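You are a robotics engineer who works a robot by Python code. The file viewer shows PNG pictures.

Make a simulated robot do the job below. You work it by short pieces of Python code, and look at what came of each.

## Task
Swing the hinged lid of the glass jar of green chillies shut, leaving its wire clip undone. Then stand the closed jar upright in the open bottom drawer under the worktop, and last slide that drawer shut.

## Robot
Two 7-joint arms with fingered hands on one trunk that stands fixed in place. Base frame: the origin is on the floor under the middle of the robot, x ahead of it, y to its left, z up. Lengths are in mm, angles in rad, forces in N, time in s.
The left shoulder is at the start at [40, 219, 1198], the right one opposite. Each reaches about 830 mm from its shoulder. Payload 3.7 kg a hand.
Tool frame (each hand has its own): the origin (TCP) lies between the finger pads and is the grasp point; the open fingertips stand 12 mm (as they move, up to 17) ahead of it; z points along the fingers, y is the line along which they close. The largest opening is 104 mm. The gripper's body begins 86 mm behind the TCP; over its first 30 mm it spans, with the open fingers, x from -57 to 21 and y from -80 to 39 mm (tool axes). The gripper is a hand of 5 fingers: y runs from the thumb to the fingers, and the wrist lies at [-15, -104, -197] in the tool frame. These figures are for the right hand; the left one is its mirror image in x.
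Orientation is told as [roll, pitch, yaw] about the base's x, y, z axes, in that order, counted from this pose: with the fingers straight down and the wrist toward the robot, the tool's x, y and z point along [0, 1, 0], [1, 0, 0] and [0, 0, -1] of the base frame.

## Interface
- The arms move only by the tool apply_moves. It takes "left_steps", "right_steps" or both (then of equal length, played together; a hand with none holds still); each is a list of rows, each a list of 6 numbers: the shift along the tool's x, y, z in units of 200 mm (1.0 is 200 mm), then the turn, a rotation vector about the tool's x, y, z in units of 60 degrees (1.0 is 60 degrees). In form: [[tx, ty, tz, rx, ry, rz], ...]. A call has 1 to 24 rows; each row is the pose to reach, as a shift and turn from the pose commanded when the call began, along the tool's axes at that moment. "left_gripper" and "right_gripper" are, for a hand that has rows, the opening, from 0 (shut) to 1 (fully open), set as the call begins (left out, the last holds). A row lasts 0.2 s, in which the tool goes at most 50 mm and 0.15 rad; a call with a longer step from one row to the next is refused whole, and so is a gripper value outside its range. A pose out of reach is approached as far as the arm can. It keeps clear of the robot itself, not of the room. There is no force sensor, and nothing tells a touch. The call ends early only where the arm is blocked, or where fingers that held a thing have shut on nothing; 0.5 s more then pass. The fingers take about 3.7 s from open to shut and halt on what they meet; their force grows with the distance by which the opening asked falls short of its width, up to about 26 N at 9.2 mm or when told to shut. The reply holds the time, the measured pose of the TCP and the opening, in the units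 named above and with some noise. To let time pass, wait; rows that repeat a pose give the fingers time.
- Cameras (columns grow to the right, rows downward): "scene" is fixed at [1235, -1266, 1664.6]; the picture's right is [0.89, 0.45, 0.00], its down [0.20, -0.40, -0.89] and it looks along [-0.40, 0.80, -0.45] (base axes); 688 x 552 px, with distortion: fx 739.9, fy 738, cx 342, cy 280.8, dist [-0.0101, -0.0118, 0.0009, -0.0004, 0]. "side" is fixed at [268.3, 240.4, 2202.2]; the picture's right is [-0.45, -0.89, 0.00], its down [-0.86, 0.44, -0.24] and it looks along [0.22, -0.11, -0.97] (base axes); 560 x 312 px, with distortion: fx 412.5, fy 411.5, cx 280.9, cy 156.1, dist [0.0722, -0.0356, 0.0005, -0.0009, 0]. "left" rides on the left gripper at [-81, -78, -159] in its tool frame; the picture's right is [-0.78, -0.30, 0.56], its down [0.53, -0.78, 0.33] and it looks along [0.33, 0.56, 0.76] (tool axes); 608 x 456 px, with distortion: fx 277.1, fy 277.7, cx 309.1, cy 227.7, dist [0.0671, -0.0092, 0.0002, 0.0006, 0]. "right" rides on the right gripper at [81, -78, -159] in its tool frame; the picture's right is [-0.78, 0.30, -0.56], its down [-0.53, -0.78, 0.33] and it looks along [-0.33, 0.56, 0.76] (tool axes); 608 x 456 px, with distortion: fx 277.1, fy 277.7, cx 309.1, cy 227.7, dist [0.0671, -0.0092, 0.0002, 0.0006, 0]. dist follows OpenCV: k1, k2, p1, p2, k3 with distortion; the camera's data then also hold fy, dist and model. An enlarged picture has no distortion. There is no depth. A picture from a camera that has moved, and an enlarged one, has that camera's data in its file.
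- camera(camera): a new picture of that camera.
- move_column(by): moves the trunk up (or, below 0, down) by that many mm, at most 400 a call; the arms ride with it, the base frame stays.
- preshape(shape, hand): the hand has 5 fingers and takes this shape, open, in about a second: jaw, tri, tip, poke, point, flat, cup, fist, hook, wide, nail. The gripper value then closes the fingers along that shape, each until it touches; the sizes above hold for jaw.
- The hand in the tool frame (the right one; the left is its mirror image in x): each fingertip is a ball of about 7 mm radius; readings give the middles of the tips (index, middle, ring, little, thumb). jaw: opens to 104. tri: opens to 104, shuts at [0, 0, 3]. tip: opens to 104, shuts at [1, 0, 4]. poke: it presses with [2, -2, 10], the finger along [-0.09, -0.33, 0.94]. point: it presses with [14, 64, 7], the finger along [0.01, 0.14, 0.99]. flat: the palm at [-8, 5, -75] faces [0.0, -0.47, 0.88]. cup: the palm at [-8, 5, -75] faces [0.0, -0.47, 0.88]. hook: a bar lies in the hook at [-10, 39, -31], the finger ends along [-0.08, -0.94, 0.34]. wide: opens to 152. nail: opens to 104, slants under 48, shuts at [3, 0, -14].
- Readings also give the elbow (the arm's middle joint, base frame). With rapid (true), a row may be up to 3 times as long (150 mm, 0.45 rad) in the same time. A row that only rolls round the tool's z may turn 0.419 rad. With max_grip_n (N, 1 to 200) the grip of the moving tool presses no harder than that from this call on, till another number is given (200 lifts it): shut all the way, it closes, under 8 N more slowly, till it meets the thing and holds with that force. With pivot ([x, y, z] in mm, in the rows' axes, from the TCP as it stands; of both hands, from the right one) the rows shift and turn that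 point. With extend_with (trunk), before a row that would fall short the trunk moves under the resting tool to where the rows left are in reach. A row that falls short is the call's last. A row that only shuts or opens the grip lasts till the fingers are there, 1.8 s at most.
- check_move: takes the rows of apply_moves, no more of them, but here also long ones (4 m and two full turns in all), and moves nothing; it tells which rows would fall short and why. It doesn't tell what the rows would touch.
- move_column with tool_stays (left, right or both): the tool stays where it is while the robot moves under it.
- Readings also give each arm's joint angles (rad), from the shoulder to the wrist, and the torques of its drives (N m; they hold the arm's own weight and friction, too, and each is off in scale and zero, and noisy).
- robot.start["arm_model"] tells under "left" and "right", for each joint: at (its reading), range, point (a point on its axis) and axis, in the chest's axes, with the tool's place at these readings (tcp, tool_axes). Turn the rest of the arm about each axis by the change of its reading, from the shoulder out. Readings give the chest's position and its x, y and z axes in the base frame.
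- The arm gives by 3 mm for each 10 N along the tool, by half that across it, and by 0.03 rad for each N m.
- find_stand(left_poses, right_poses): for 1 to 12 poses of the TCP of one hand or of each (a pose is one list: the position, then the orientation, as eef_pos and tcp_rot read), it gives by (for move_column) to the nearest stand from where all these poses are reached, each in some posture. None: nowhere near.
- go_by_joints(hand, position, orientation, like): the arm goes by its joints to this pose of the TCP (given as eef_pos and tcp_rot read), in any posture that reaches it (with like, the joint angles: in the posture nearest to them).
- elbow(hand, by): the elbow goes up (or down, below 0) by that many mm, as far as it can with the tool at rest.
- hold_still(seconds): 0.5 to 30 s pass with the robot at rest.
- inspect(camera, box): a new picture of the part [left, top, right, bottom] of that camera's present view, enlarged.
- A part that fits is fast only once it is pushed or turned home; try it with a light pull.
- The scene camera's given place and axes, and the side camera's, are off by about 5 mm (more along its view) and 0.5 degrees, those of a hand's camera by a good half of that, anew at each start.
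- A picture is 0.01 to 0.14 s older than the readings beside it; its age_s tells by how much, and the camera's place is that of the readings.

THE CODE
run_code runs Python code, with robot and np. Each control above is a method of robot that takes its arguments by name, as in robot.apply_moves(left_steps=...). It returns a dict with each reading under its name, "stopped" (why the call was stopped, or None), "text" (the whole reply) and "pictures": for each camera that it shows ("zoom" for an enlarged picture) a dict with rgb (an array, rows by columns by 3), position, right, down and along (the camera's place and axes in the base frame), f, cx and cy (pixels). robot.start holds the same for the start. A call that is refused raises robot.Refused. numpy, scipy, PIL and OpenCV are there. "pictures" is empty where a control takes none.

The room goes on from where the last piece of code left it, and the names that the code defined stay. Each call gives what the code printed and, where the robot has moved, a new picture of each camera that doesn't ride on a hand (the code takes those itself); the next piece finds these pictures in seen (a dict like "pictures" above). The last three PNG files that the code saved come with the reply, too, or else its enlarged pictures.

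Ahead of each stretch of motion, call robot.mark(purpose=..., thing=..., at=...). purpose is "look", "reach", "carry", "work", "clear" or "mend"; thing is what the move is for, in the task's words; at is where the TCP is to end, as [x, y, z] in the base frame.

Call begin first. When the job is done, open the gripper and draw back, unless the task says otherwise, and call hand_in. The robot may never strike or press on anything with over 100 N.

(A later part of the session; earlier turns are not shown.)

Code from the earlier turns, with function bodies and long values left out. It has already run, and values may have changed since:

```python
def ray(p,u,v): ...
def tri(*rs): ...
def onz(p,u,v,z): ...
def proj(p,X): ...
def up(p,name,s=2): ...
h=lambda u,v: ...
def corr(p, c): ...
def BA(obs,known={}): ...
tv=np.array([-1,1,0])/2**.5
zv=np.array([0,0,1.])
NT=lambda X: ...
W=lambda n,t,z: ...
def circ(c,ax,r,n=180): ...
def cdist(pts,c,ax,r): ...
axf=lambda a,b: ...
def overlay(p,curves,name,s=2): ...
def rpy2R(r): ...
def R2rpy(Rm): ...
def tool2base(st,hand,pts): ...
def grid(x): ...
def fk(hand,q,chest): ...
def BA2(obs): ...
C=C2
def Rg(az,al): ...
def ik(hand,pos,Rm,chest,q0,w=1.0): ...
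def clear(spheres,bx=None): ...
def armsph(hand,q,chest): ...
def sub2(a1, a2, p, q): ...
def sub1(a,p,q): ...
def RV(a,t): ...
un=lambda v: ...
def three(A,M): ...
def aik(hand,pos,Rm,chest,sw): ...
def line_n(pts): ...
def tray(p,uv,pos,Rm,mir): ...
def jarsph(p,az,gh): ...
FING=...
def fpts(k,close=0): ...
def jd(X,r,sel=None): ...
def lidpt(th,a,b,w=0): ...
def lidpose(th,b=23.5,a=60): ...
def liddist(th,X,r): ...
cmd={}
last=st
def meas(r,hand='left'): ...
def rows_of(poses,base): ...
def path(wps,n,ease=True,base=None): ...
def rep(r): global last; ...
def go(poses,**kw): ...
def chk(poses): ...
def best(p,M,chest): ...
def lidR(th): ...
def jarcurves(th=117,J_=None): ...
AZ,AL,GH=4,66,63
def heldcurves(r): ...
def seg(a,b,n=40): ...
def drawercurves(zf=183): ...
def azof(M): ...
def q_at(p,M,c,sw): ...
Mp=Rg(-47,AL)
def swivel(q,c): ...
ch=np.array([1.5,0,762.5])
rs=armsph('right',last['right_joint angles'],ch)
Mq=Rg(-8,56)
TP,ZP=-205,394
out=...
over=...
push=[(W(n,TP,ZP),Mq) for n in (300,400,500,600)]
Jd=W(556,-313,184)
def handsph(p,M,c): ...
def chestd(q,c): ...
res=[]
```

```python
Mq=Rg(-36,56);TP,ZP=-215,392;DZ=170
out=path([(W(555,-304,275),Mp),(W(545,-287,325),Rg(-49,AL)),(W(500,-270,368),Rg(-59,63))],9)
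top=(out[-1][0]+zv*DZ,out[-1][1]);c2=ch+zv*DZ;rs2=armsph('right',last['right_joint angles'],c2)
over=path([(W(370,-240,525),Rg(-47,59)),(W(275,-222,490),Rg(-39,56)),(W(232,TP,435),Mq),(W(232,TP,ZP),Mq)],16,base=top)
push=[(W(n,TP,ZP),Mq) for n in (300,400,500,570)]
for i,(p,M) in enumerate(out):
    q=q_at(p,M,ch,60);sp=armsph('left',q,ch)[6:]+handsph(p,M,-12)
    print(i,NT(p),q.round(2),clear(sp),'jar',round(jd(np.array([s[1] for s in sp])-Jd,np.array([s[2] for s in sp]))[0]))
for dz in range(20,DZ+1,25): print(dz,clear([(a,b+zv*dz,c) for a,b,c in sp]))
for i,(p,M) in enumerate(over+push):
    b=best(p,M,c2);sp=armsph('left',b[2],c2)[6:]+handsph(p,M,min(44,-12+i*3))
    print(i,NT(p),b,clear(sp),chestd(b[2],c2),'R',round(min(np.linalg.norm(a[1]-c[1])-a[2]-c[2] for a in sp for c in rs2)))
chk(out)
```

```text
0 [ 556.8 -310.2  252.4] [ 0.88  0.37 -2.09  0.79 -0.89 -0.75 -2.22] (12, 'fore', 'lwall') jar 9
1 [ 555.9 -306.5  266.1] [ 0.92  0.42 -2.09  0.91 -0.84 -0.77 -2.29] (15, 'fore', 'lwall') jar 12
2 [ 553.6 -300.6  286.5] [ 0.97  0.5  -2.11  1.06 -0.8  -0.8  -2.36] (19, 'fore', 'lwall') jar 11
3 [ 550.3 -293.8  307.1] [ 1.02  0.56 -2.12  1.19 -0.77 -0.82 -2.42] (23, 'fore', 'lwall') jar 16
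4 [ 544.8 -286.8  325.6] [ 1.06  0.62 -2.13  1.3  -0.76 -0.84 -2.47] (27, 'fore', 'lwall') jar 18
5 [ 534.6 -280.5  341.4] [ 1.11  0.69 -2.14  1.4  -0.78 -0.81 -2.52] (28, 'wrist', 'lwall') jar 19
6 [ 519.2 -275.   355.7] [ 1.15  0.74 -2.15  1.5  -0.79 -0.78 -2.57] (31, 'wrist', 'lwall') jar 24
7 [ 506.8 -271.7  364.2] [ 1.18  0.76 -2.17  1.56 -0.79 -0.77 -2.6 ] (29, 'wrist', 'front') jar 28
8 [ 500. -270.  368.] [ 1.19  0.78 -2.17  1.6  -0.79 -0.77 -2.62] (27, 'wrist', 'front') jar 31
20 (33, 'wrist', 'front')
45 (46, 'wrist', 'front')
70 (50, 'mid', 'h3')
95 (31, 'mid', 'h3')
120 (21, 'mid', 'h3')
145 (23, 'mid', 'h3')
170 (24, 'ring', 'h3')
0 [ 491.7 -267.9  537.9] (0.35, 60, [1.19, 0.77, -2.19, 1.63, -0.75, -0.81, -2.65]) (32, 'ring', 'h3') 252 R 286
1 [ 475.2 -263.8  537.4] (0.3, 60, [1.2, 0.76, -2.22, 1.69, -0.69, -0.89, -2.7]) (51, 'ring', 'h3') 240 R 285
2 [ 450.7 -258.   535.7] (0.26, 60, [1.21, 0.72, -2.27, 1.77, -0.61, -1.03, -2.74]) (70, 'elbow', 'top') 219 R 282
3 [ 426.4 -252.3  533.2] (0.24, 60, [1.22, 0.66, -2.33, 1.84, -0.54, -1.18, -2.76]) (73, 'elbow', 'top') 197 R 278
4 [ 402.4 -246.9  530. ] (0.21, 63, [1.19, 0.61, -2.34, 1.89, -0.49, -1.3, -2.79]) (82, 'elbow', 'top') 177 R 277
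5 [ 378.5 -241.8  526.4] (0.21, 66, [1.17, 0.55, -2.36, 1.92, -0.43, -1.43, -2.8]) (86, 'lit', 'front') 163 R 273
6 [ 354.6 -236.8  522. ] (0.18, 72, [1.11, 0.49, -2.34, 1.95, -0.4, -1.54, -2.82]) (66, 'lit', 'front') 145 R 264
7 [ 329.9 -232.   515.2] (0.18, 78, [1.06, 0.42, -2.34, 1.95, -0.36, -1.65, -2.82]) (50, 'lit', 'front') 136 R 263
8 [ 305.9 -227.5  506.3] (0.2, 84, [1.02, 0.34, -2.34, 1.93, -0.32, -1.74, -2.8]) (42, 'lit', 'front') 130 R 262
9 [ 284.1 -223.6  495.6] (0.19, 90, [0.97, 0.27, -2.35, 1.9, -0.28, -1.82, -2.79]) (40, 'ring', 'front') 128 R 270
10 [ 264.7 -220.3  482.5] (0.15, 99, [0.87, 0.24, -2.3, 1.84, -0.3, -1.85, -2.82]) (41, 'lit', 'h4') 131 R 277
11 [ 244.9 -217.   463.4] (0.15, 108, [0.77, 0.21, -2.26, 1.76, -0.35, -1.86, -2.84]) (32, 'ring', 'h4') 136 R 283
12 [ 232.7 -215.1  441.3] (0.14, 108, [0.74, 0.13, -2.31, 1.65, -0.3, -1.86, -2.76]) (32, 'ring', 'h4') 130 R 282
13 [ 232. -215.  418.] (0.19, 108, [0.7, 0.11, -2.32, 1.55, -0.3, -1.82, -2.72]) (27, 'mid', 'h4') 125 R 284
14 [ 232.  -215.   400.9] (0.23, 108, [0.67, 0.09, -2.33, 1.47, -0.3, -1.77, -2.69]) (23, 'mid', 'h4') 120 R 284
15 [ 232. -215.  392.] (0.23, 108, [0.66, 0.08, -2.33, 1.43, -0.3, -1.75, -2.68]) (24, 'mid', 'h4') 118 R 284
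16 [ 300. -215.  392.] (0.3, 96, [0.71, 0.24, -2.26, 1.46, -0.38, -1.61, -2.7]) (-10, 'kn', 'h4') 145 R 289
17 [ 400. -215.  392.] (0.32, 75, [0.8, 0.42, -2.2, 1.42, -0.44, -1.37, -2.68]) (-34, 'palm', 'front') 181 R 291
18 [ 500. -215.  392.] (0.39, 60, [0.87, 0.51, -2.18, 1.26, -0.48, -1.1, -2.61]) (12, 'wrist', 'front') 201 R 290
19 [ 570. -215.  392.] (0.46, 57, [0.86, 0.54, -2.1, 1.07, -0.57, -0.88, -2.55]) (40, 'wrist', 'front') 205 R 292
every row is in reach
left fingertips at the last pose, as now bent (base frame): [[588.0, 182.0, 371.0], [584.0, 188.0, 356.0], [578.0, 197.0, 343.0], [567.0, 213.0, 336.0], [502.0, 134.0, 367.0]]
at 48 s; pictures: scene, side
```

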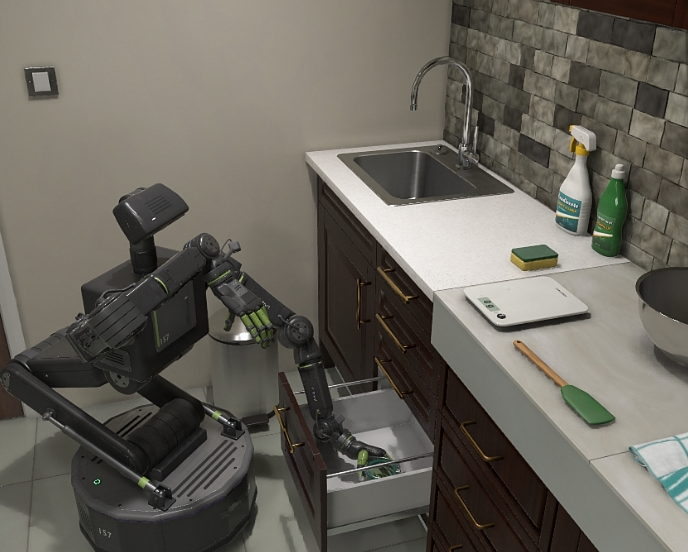

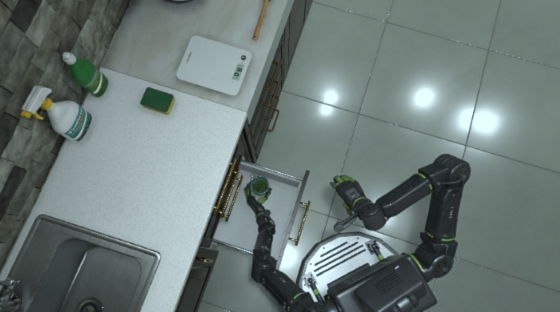

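```python
robot.mark(purpose='clear',thing='closed glass jar of green chillies',at=top[0].tolist())
r=go([cmd['left']],left_gripper=0.82);print(r['left_fingertips'])
if not r['stopped'] and r['left_gripper_width']>118:
    r=go(out)
print(swivel(r['left_joint angles'],ch),[clear(armsph('left',r['left_joint angles'],ch+zv*d)) for d in (0,60,120,170)])
L6=robot.camera(camera='left')['pictures']['left'];up(L6,'b.png')
R7=robot.inspect(camera='right',box=[50,115,170,225])['pictures']['zoom'];up(R7,'c.png')
Z6=robot.inspect(camera='scene', box=[330,420,430,500])['pictures']['zoom'];up(Z6,'a.png')
```

```text
t 49.5 stopped None pos [613.4 173.2 246.4] NT [ 556.2 -311.3  246.4] err [-1.1 -0.   0.9] [0.  0.3 0.1] w 124.9
 q [0.871, 0.344, -2.108, 0.752, -0.88, -0.744, -2.203] tq [13.81, 1.04, 2.26, -0.86, -0.34, -1.15, 0.09] elbow [264.4, 308.9, 558.2] chest [2.0, 0.2, 762.7] [0.0, 471.0]
[[-6.7, 69.0, -4.4], [11.3, 70.0, -1.5], [28.2, 70.4, -5.8], [43.4, 66.4, -26.6], [0.3, -69.1, -4.2]]
t 51.8 stopped None pos [544.3 162.4 368.2] NT [ 499.7 -270.   368.2] err [-0.2 -0.2  0.2] [0.2 0.  0.2] w 124.8
 q [1.206, 0.775, -2.19, 1.611, -0.771, -0.78, -2.627] tq [11.79, 1.13, 4.59, 0.99, -0.7, -0.83, 0.16] elbow [260.9, 428.5, 669.4] chest [0.7, 0.9, 761.6] [0.0, 471.0]
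59.58985687520053 [(25, 'wrist', 'front'), (55, 'kn', 'h3'), (24, 'mid', 'h3'), (36, 'lit', 'h3')]
at 52 s; pictures: scene, side, b.png, c.png, a.png
```

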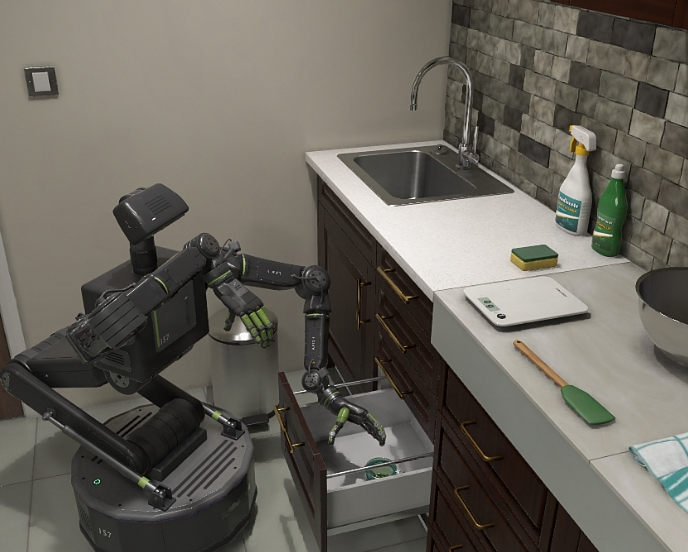

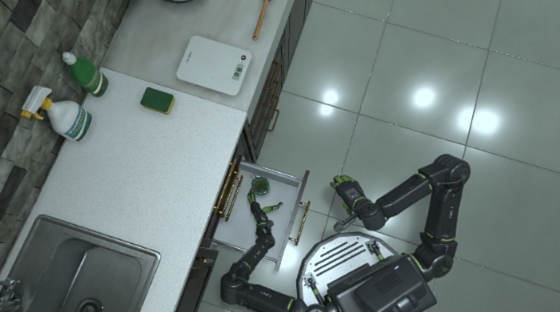

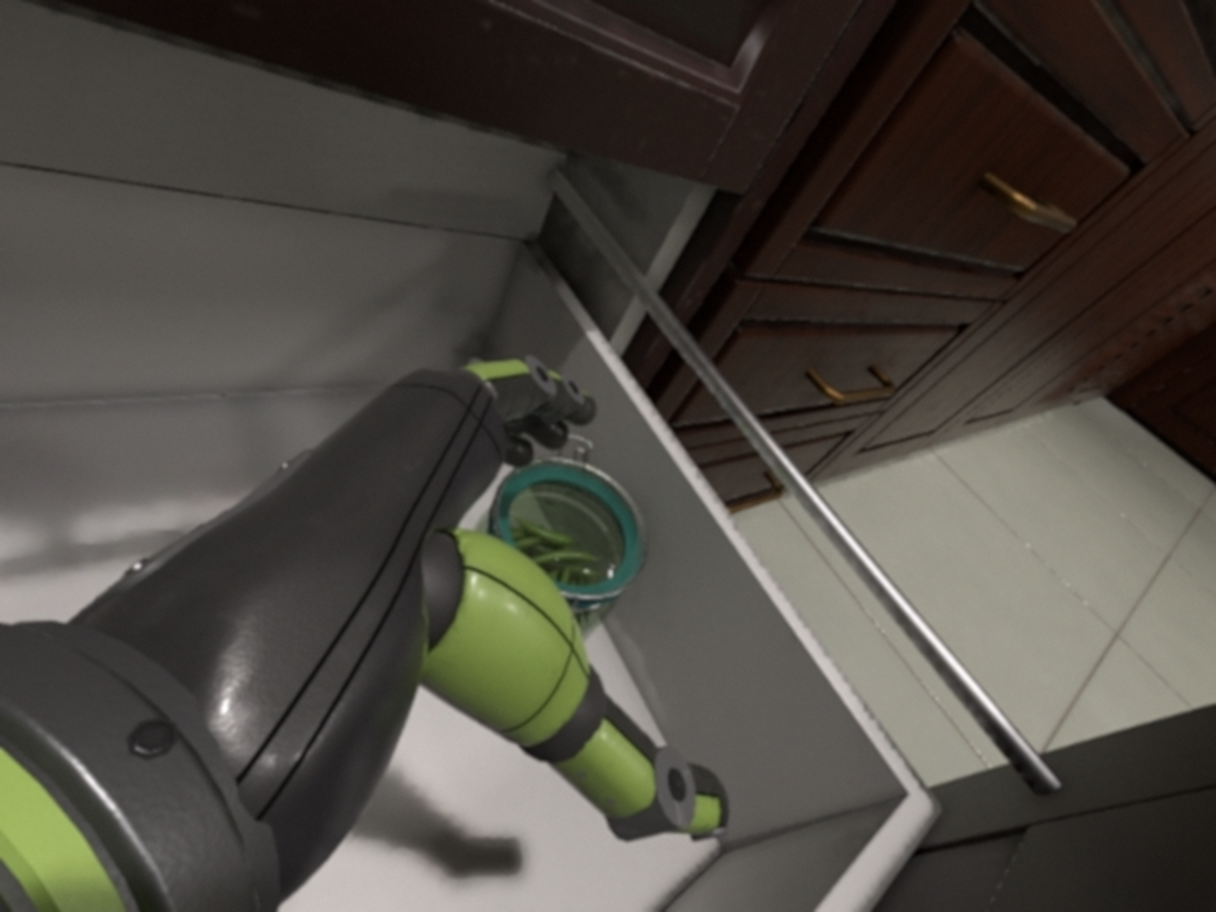

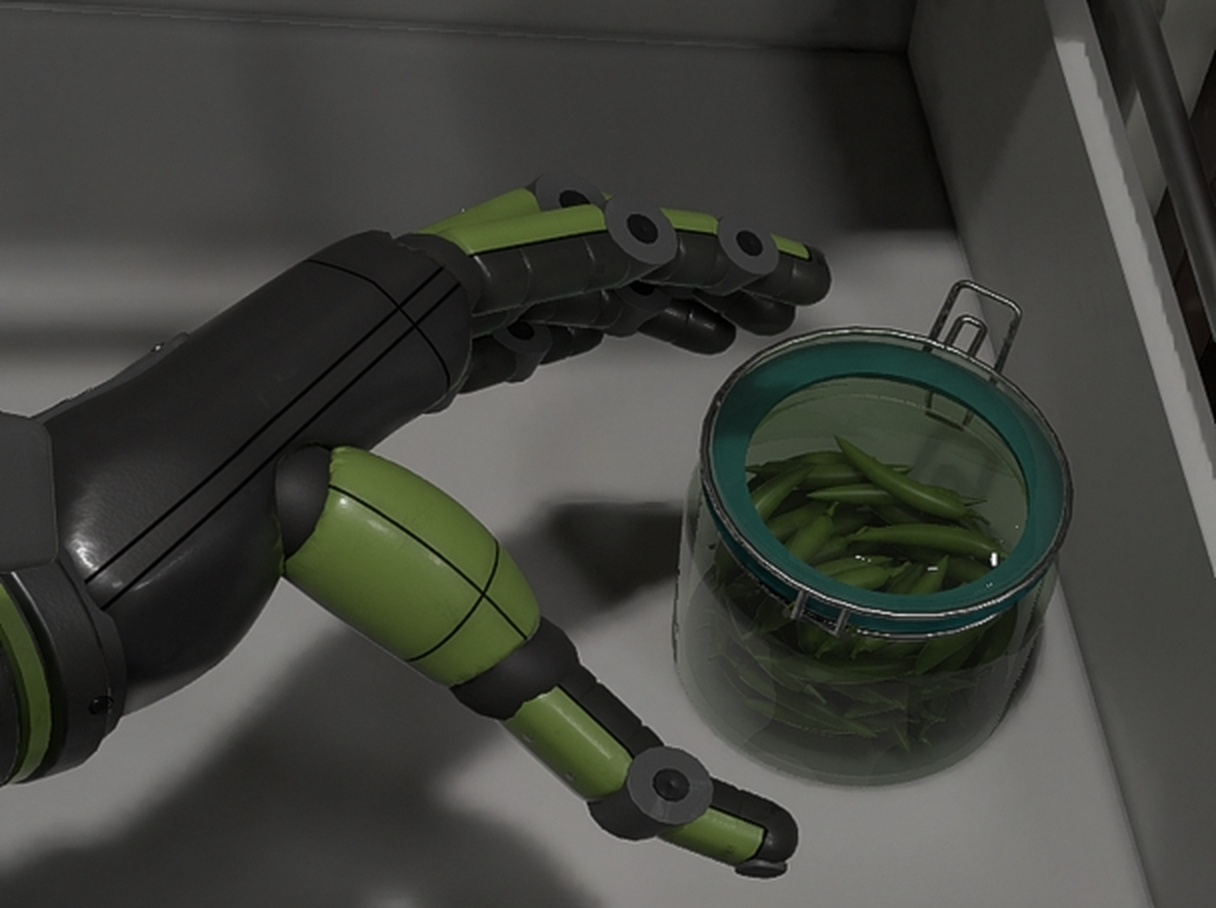

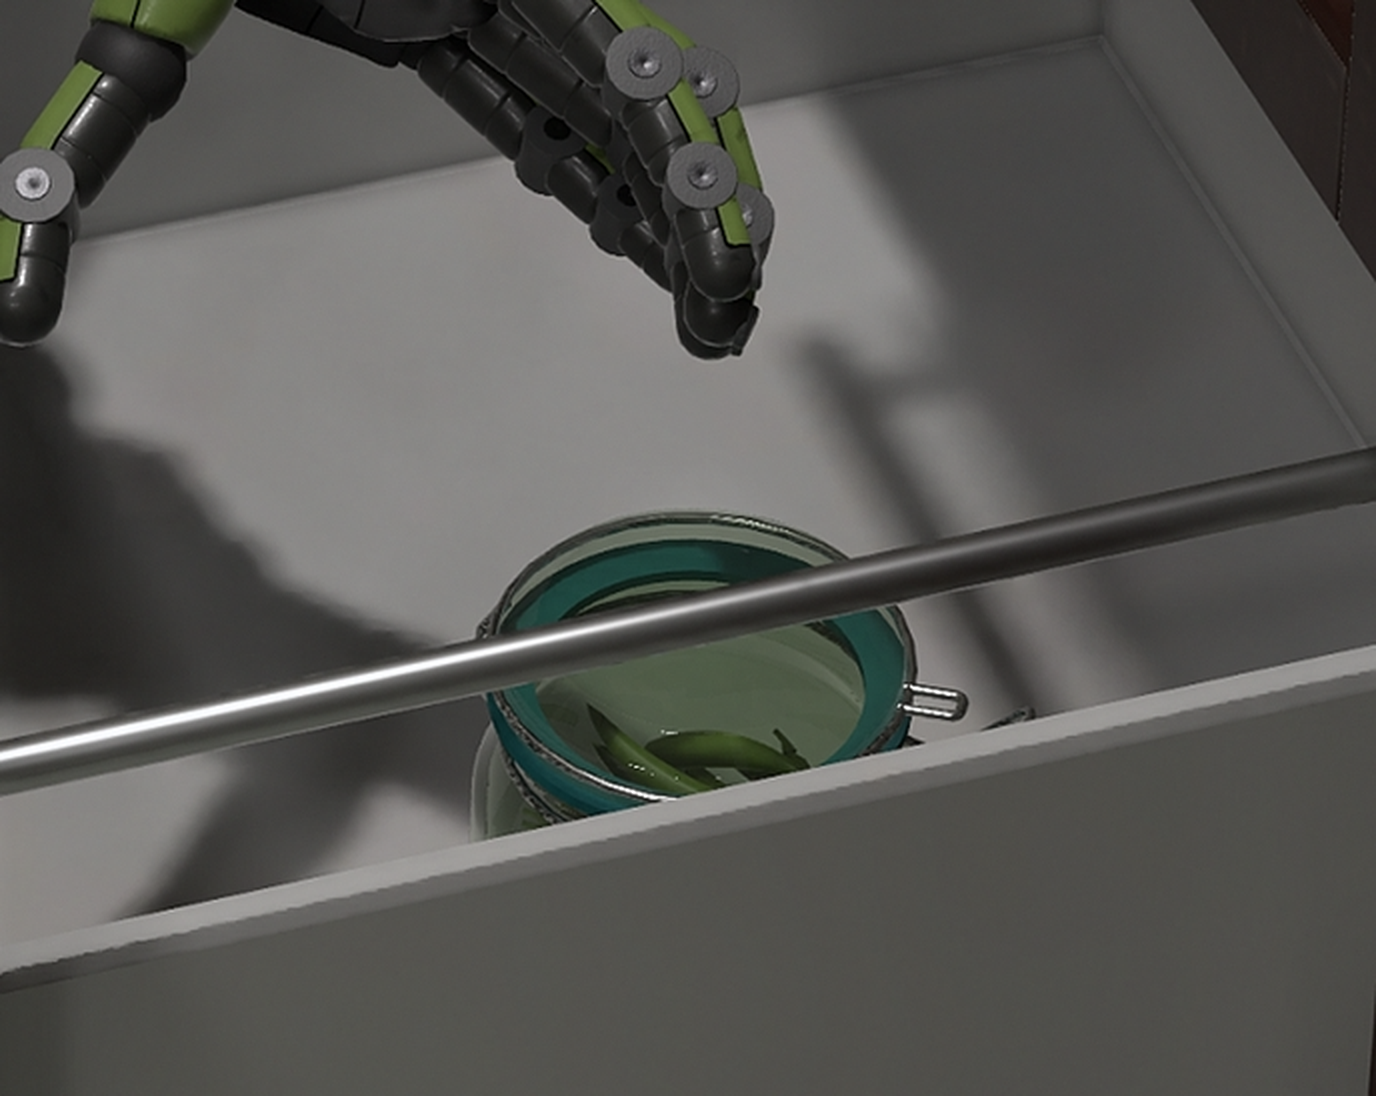

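```python
r=robot.move_column(by=DZ);cmd['left']=top;rep(r)
ct=robot.check_move(left_steps=rows_of(over+push,cmd['left']))['text'];print(ct)
if ct.startswith('every row') and not r['stopped'] and np.linalg.norm(meas(r)[0]-top[0])<5:
    robot.mark(purpose='reach',thing='handle of the open bottom drawer',at=over[-1][0].tolist())
    r=go(over,left_gripper=0.12);print(r['left_fingertips'])
Z9=robot.inspect(camera='scene', box=[200,350,360,500])['pictures']['zoom'];up(Z9,'a.png')
Z10=robot.inspect(camera='side', box=[235,160,365,260])['pictures']['zoom'];up(Z10,'b.png')
L7=robot.camera(camera='left')['pictures']['left'];up(L7,'c.png')
```

```text
t 54.5 stopped None pos [543.9 162.  537.4] NT [ 499.1 -270.   537.4] err [-0.6 -0.6 -0.6] [-0.  -0.   0.3] w 124.8
 q [1.199, 0.773, -2.183, 1.609, -0.773, -0.78, -2.628] tq [12.57, 1.75, 4.29, 1.42, -0.52, -0.89, 0.04] elbow [258.1, 430.2, 837.7] chest [0.8, 0.4, 931.8] [-170.0, 301.0]
every row is in reach
left fingertips at the last pose, as now bent (base frame): [[594.0, 306.0, 400.0], [588.0, 312.0, 384.0], [578.0, 319.0, 372.0], [556.0, 332.0, 371.0], [510.0, 197.0, 395.0]]
t 58.8 stopped None pos [313.8  12.7 391.3] NT [ 230.9 -212.9  391.3] err [-2.3  0.7 -0.7] [-0.  -0.2 -0.1] w 17.5
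 q [0.543, 0.173, -2.14, 1.429, -0.501, -1.695, -2.826] tq [5.54, -2.85, 1.59, 3.53, -0.89, -0.73, 0.15] elbow [195.8, 259.0, 657.6] chest [-0.2, -0.4, 931.9] [-170.0, 301.0]
[[-6.2, 15.8, 3.9], [11.0, 16.4, 3.6], [27.9, 17.5, -0.1], [43.4, 18.1, -12.6], [0.2, -17.5, 3.1]]
at 59 s; pictures: scene, side, a.png, b.png, c.png
```

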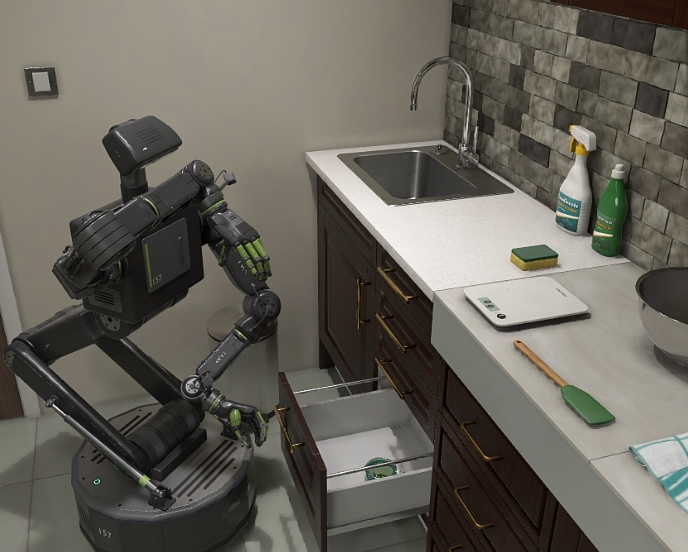

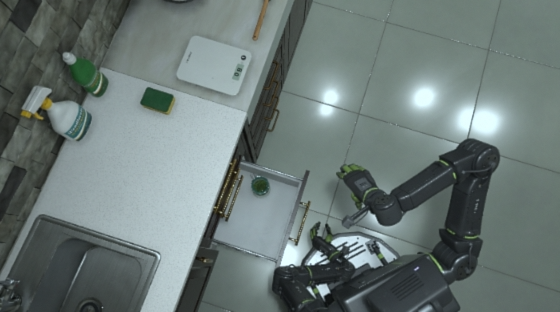

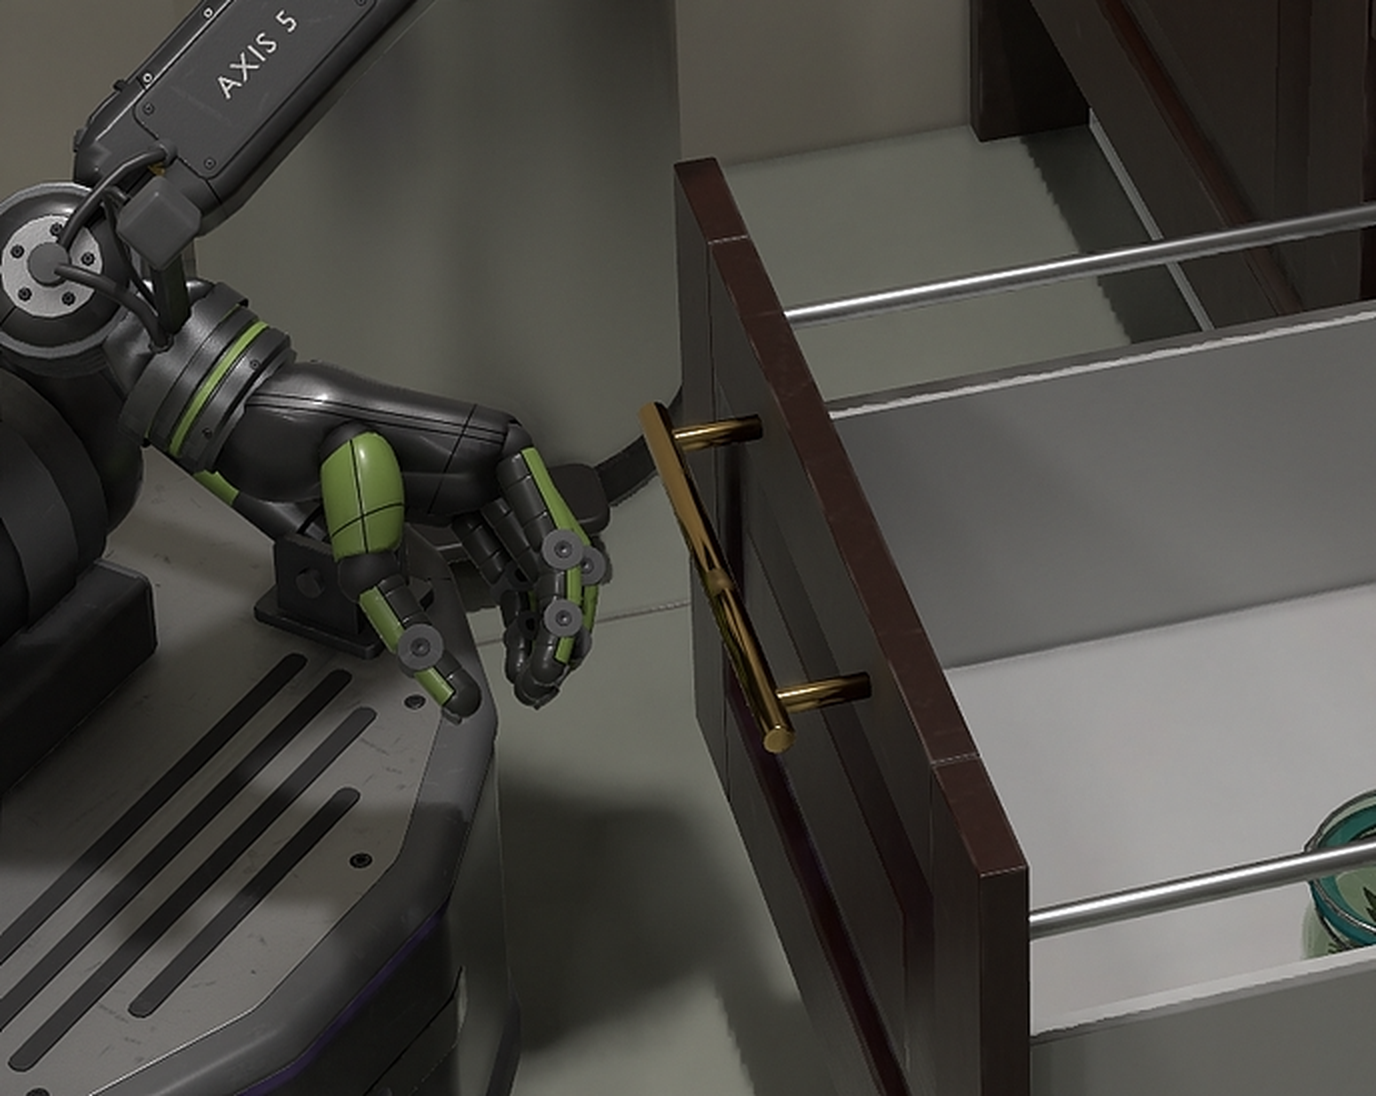

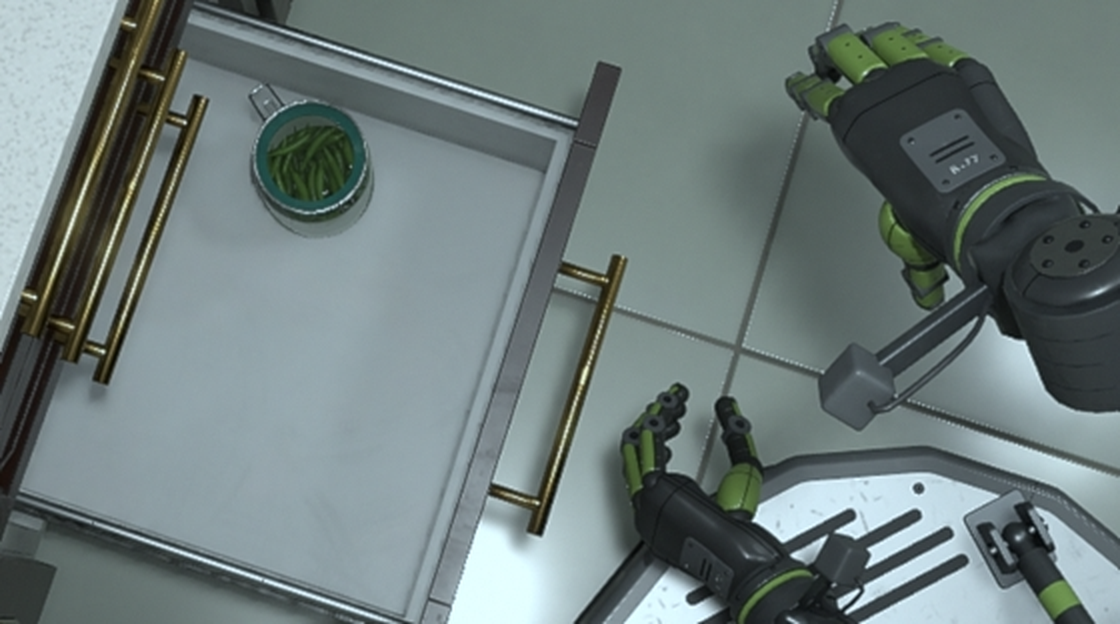

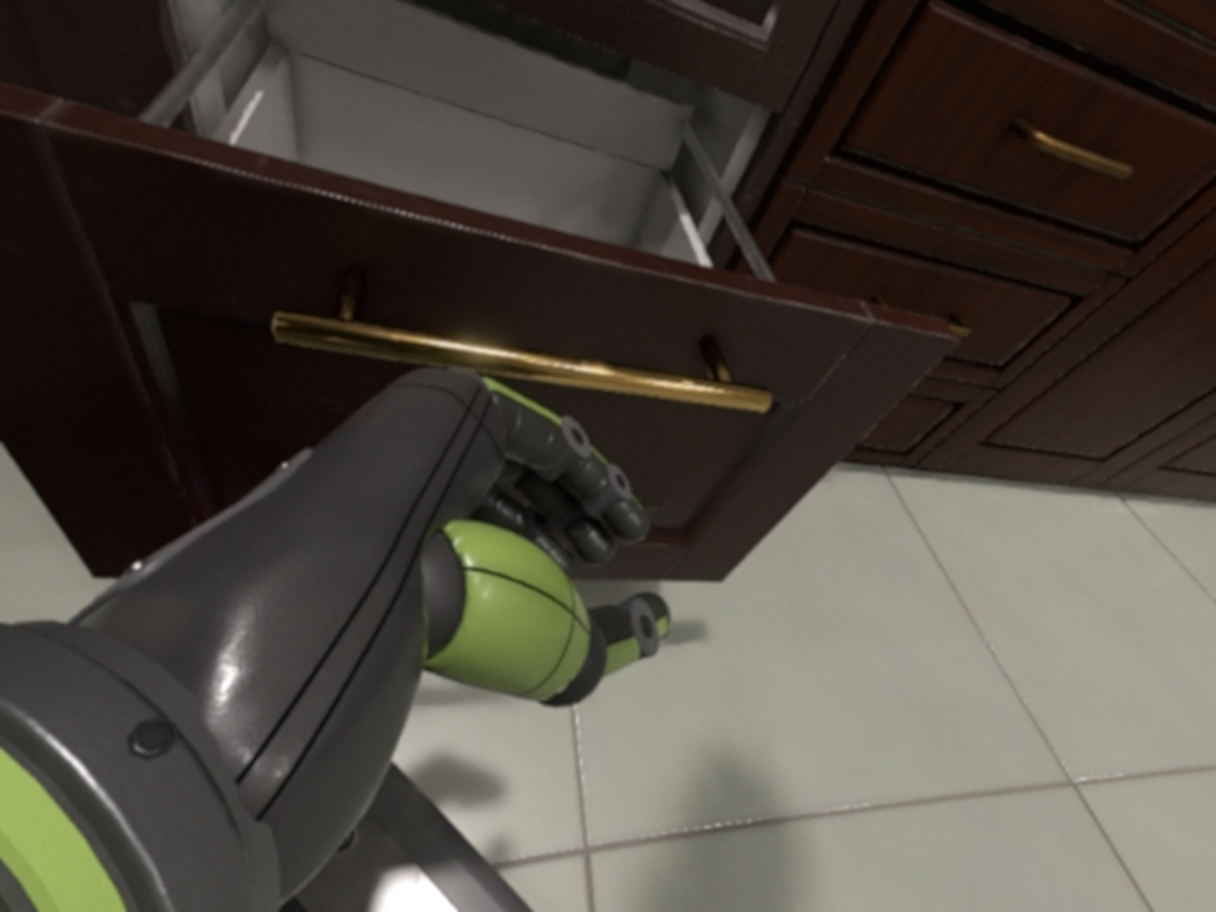

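```python
robot.mark(purpose='work',thing='bottom drawer',at=W(566,TP,ZP).tolist())
v=np.array([6,9,9,8,8,10,13]+[16]*13+[13,10,7,4],float);ns=232+np.cumsum(v)*(535-232)/v.sum()
r=go([(W(n,TP,ZP),Mq) for n in ns]);print(r['left_fingertips'])
Z9=robot.inspect(camera='scene', box=[330,295,470,445])['pictures']['zoom'];up(Z9,'a.png')
R8=robot.inspect(camera='right', box=[0,60,240,260])['pictures']['zoom'];up(R8,'b.png')
L8=robot.camera(camera='left')['pictures']['left'];up(L8,'c.png')
```

```text
t 63.9 stopped None pos [527.7 225.3 391.3] NT [ 532.5 -213.8  391.3] err [-2.6 -1.  -0.7] [-0.5  0.2  0. ] w 17.5
 q [0.871, 0.536, -2.143, 1.183, -0.518, -1.0, -2.581] tq [13.82, 3.85, 3.4, -0.69, -0.55, -1.68, 0.05] elbow [246.5, 365.2, 744.5] chest [1.3, 0.9, 932.3] [-170.0, 301.0]
[[-6.2, 15.8, 3.9], [11.1, 17.4, 5.0], [27.9, 17.5, -0.1], [43.4, 18.1, -12.6], [0.2, -17.5, 3.1]]
at 64 s; pictures: scene, side, a.png, b.png, c.png
```

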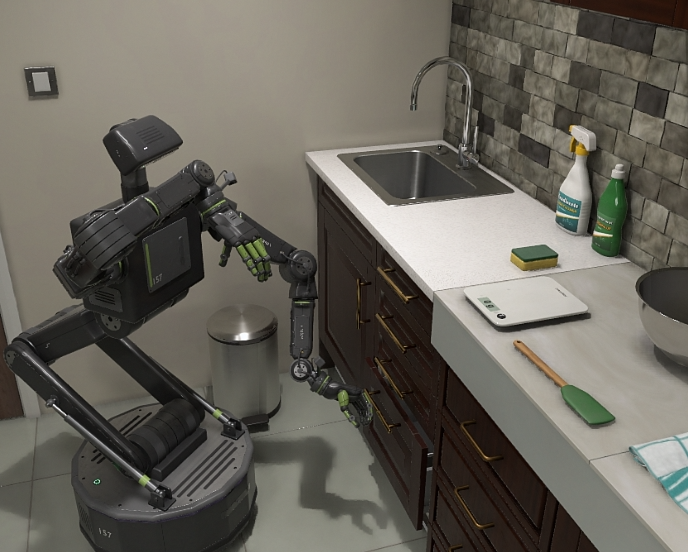

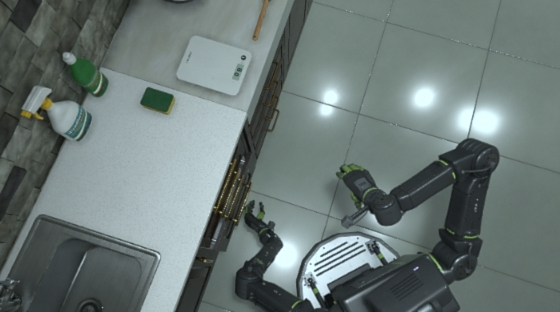

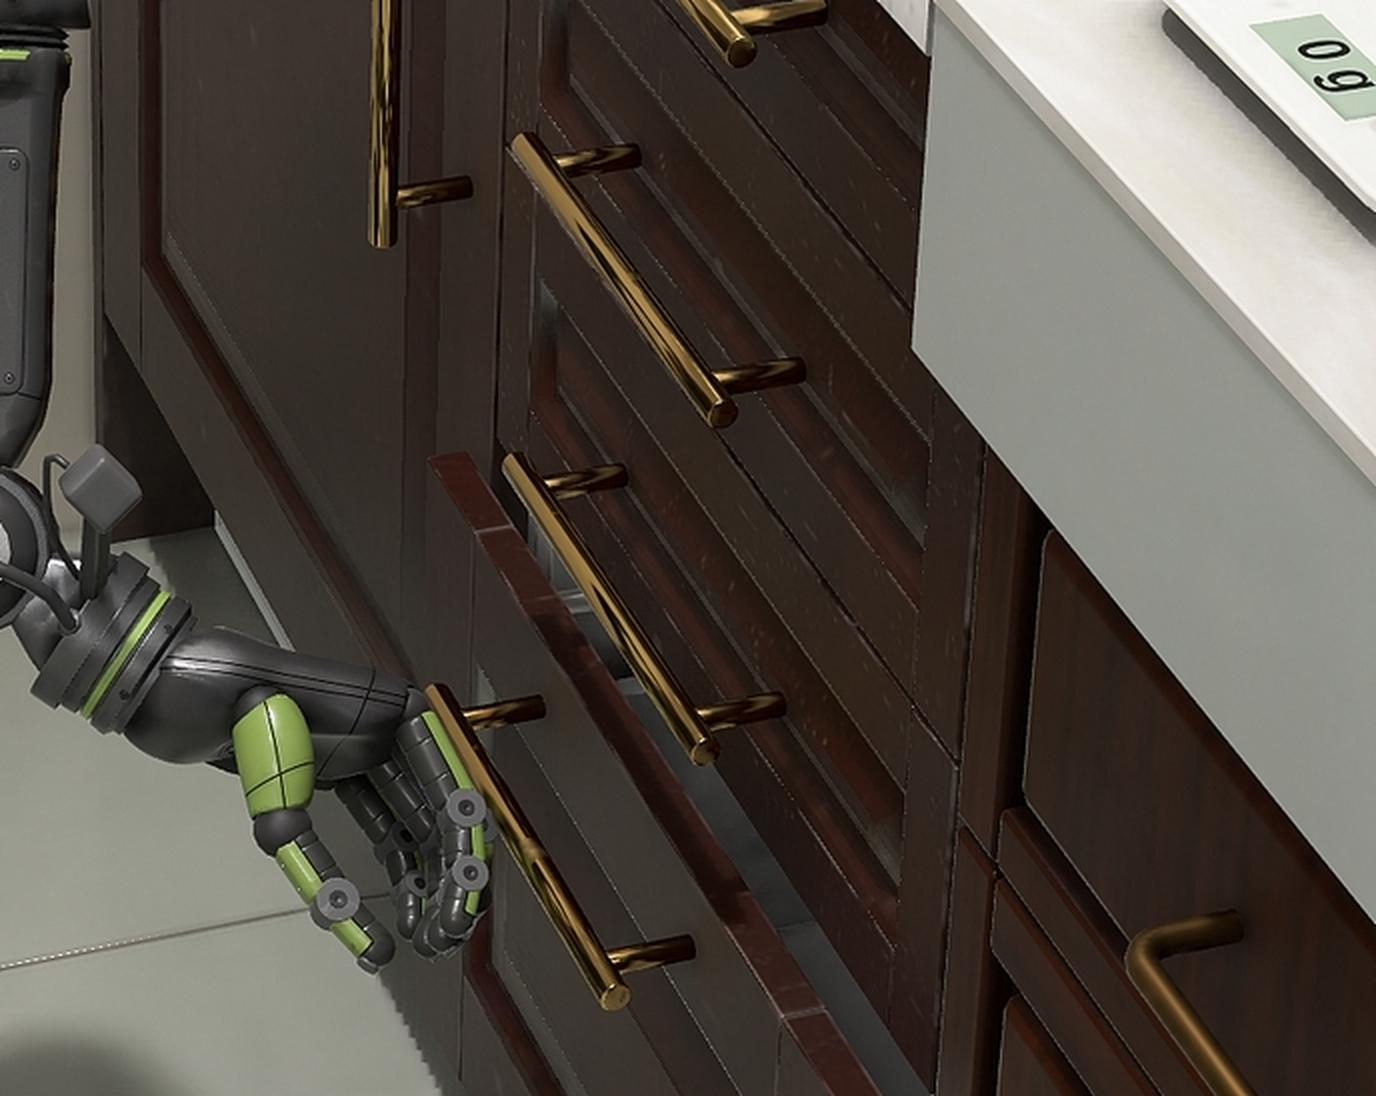

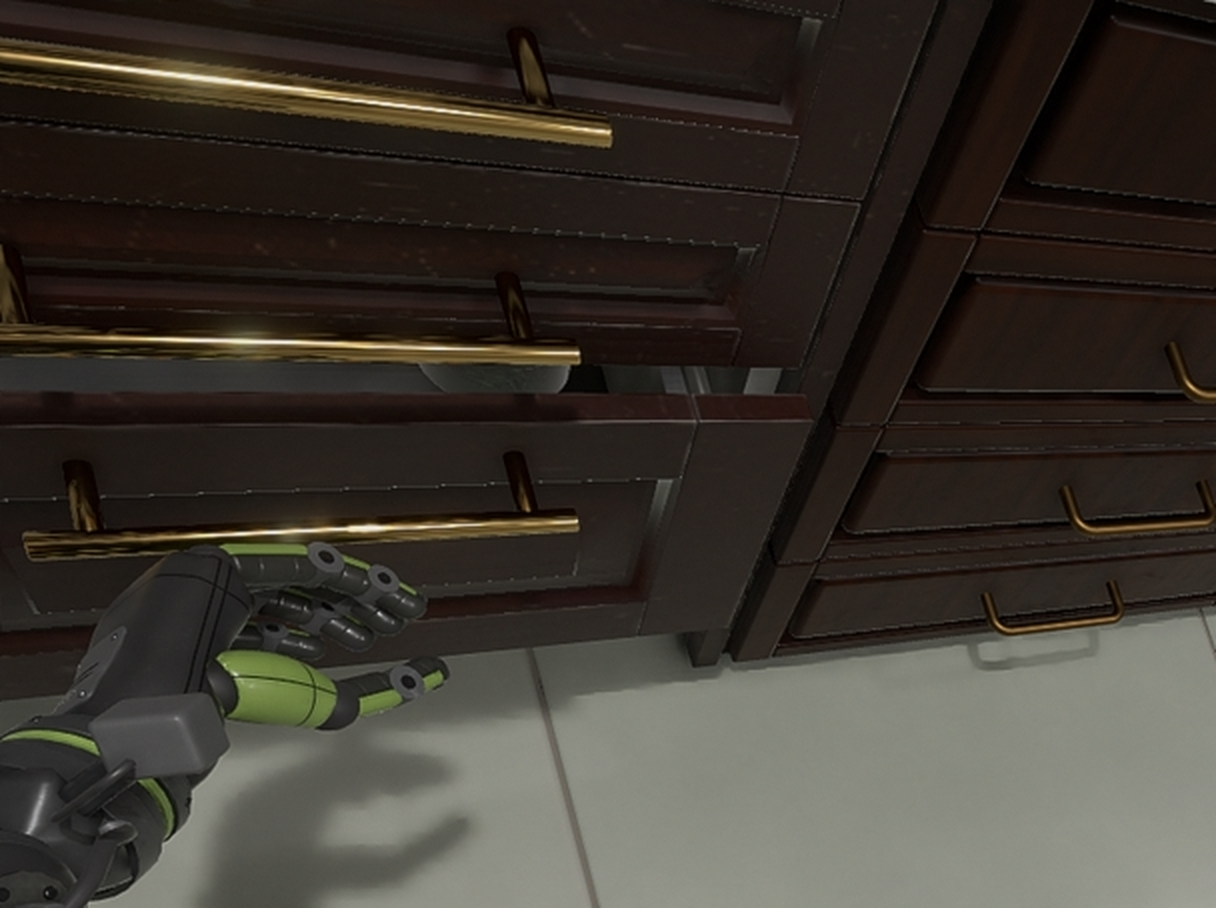

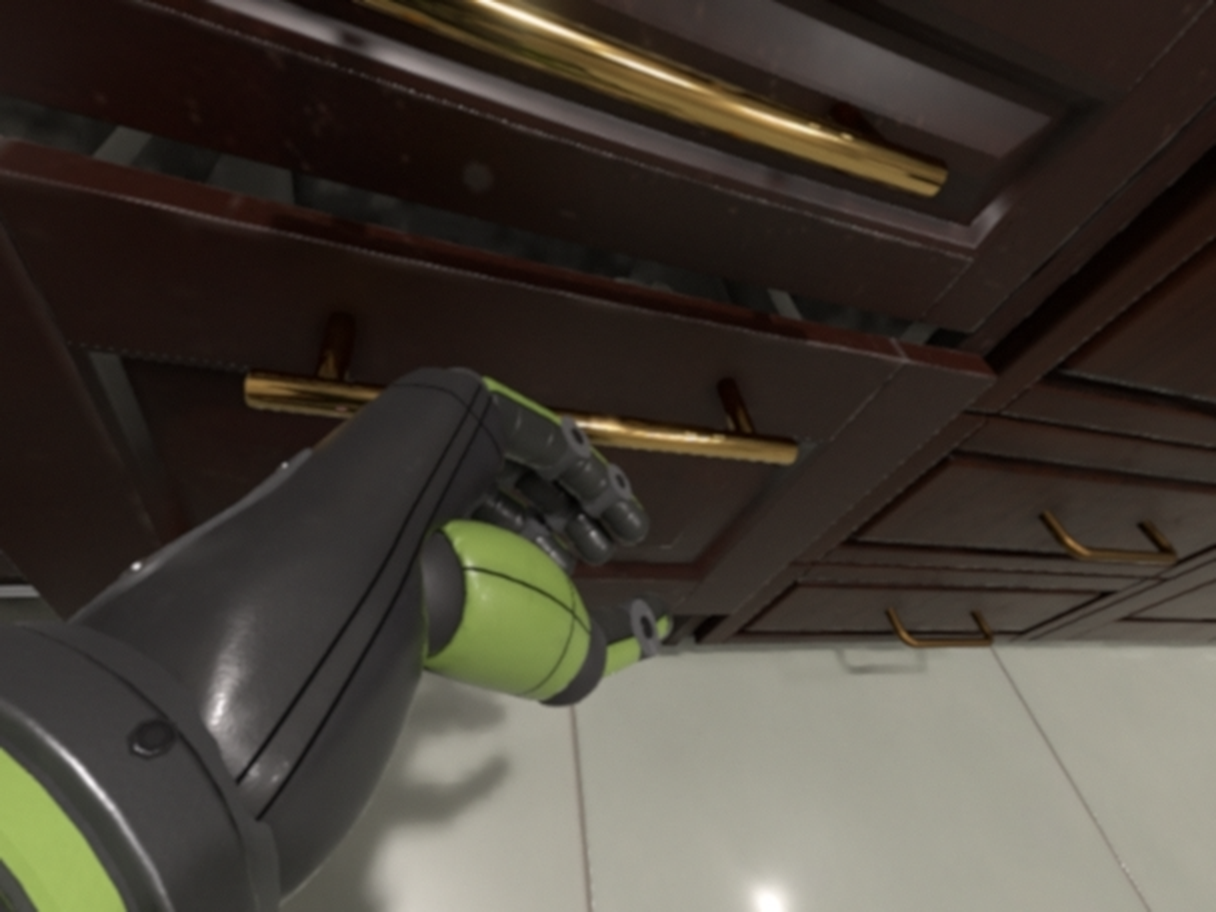

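```python
def ont(p,uv,t):
    o,d=ray(p,*uv);return NT(o+d*(t-o@tv)/(d@tv))
c9=corr(Z9,C['S'])
for nm,uv in (('h1',(740,52)),('h2',(723,413)),('h3',(706,753)),('h4',(615,997))): print(nm,ont(c9,h(*uv),-295.5))
print('front seam',ont(c9,h(781,1017),-366), 'upper seam',ont(c9,h(912,700),-366))
c8=corr(R8,C['R'])
print('jar base front edge',NT(onz(c8,*h(425,372),184)),NT(onz(c8,*h(568,375),184)))
```

```text
h1 [ 615.  -295.5  794.3]
h2 [ 615.3 -295.5  650.6]
h3 [ 615.3 -295.5  505.6]
h4 [ 583.8 -295.5  402.6]
front seam [ 618.9 -366.   438.9] upper seam [ 661.5 -366.   567.1]
jar base front edge [ 810.7 -275.4  184. ] [ 809.7 -357.4  184. ]
at 64 s; pictures: none, as the robot has not moved
```

```python
r=go([(W(n,TP,ZP),Mq) for n in (539,545,551,557,562,565.5,568,570)]);print(r['left_fingertips'])
Z9=robot.inspect(camera='scene', box=[330,295,470,445])['pictures']['zoom'];c9=corr(Z9,C['S'])
overlay(c9,[circ(W(615.3,-295.5,402.6),tv,6,20),circ(W(615.3,-295.5,505.6),tv,6,20)],'a.png')
R8=robot.inspect(camera='right', box=[0,60,240,260])['pictures']['zoom'];up(R8,'b.png')
L8=robot.camera(camera='left')['pictures']['left'];up(L8,'c.png')
```

```text
t 65.9 stopped None pos [550.6 248.4 390.4] NT [ 565.  -213.7  390.4] err [-4.5 -2.6 -1.6] [-0.3  0.2  0.2] w 16.9
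 q [0.881, 0.534, -2.14, 1.079, -0.545, -0.904, -2.529] tq [15.16, 4.81, 3.89, -2.49, -0.3, -2.05, 0.08] elbow [250.0, 366.8, 744.9] chest [1.1, 0.8, 932.3] [-170.0, 301.0]
[[-6.2, 15.8, 3.9], [11.0, 13.5, 2.1], [27.9, 17.5, -0.1], [43.4, 18.1, -12.6], [0.2, -17.5, 3.1]]
at 66 s; pictures: scene, side, a.png, b.png, c.png
```

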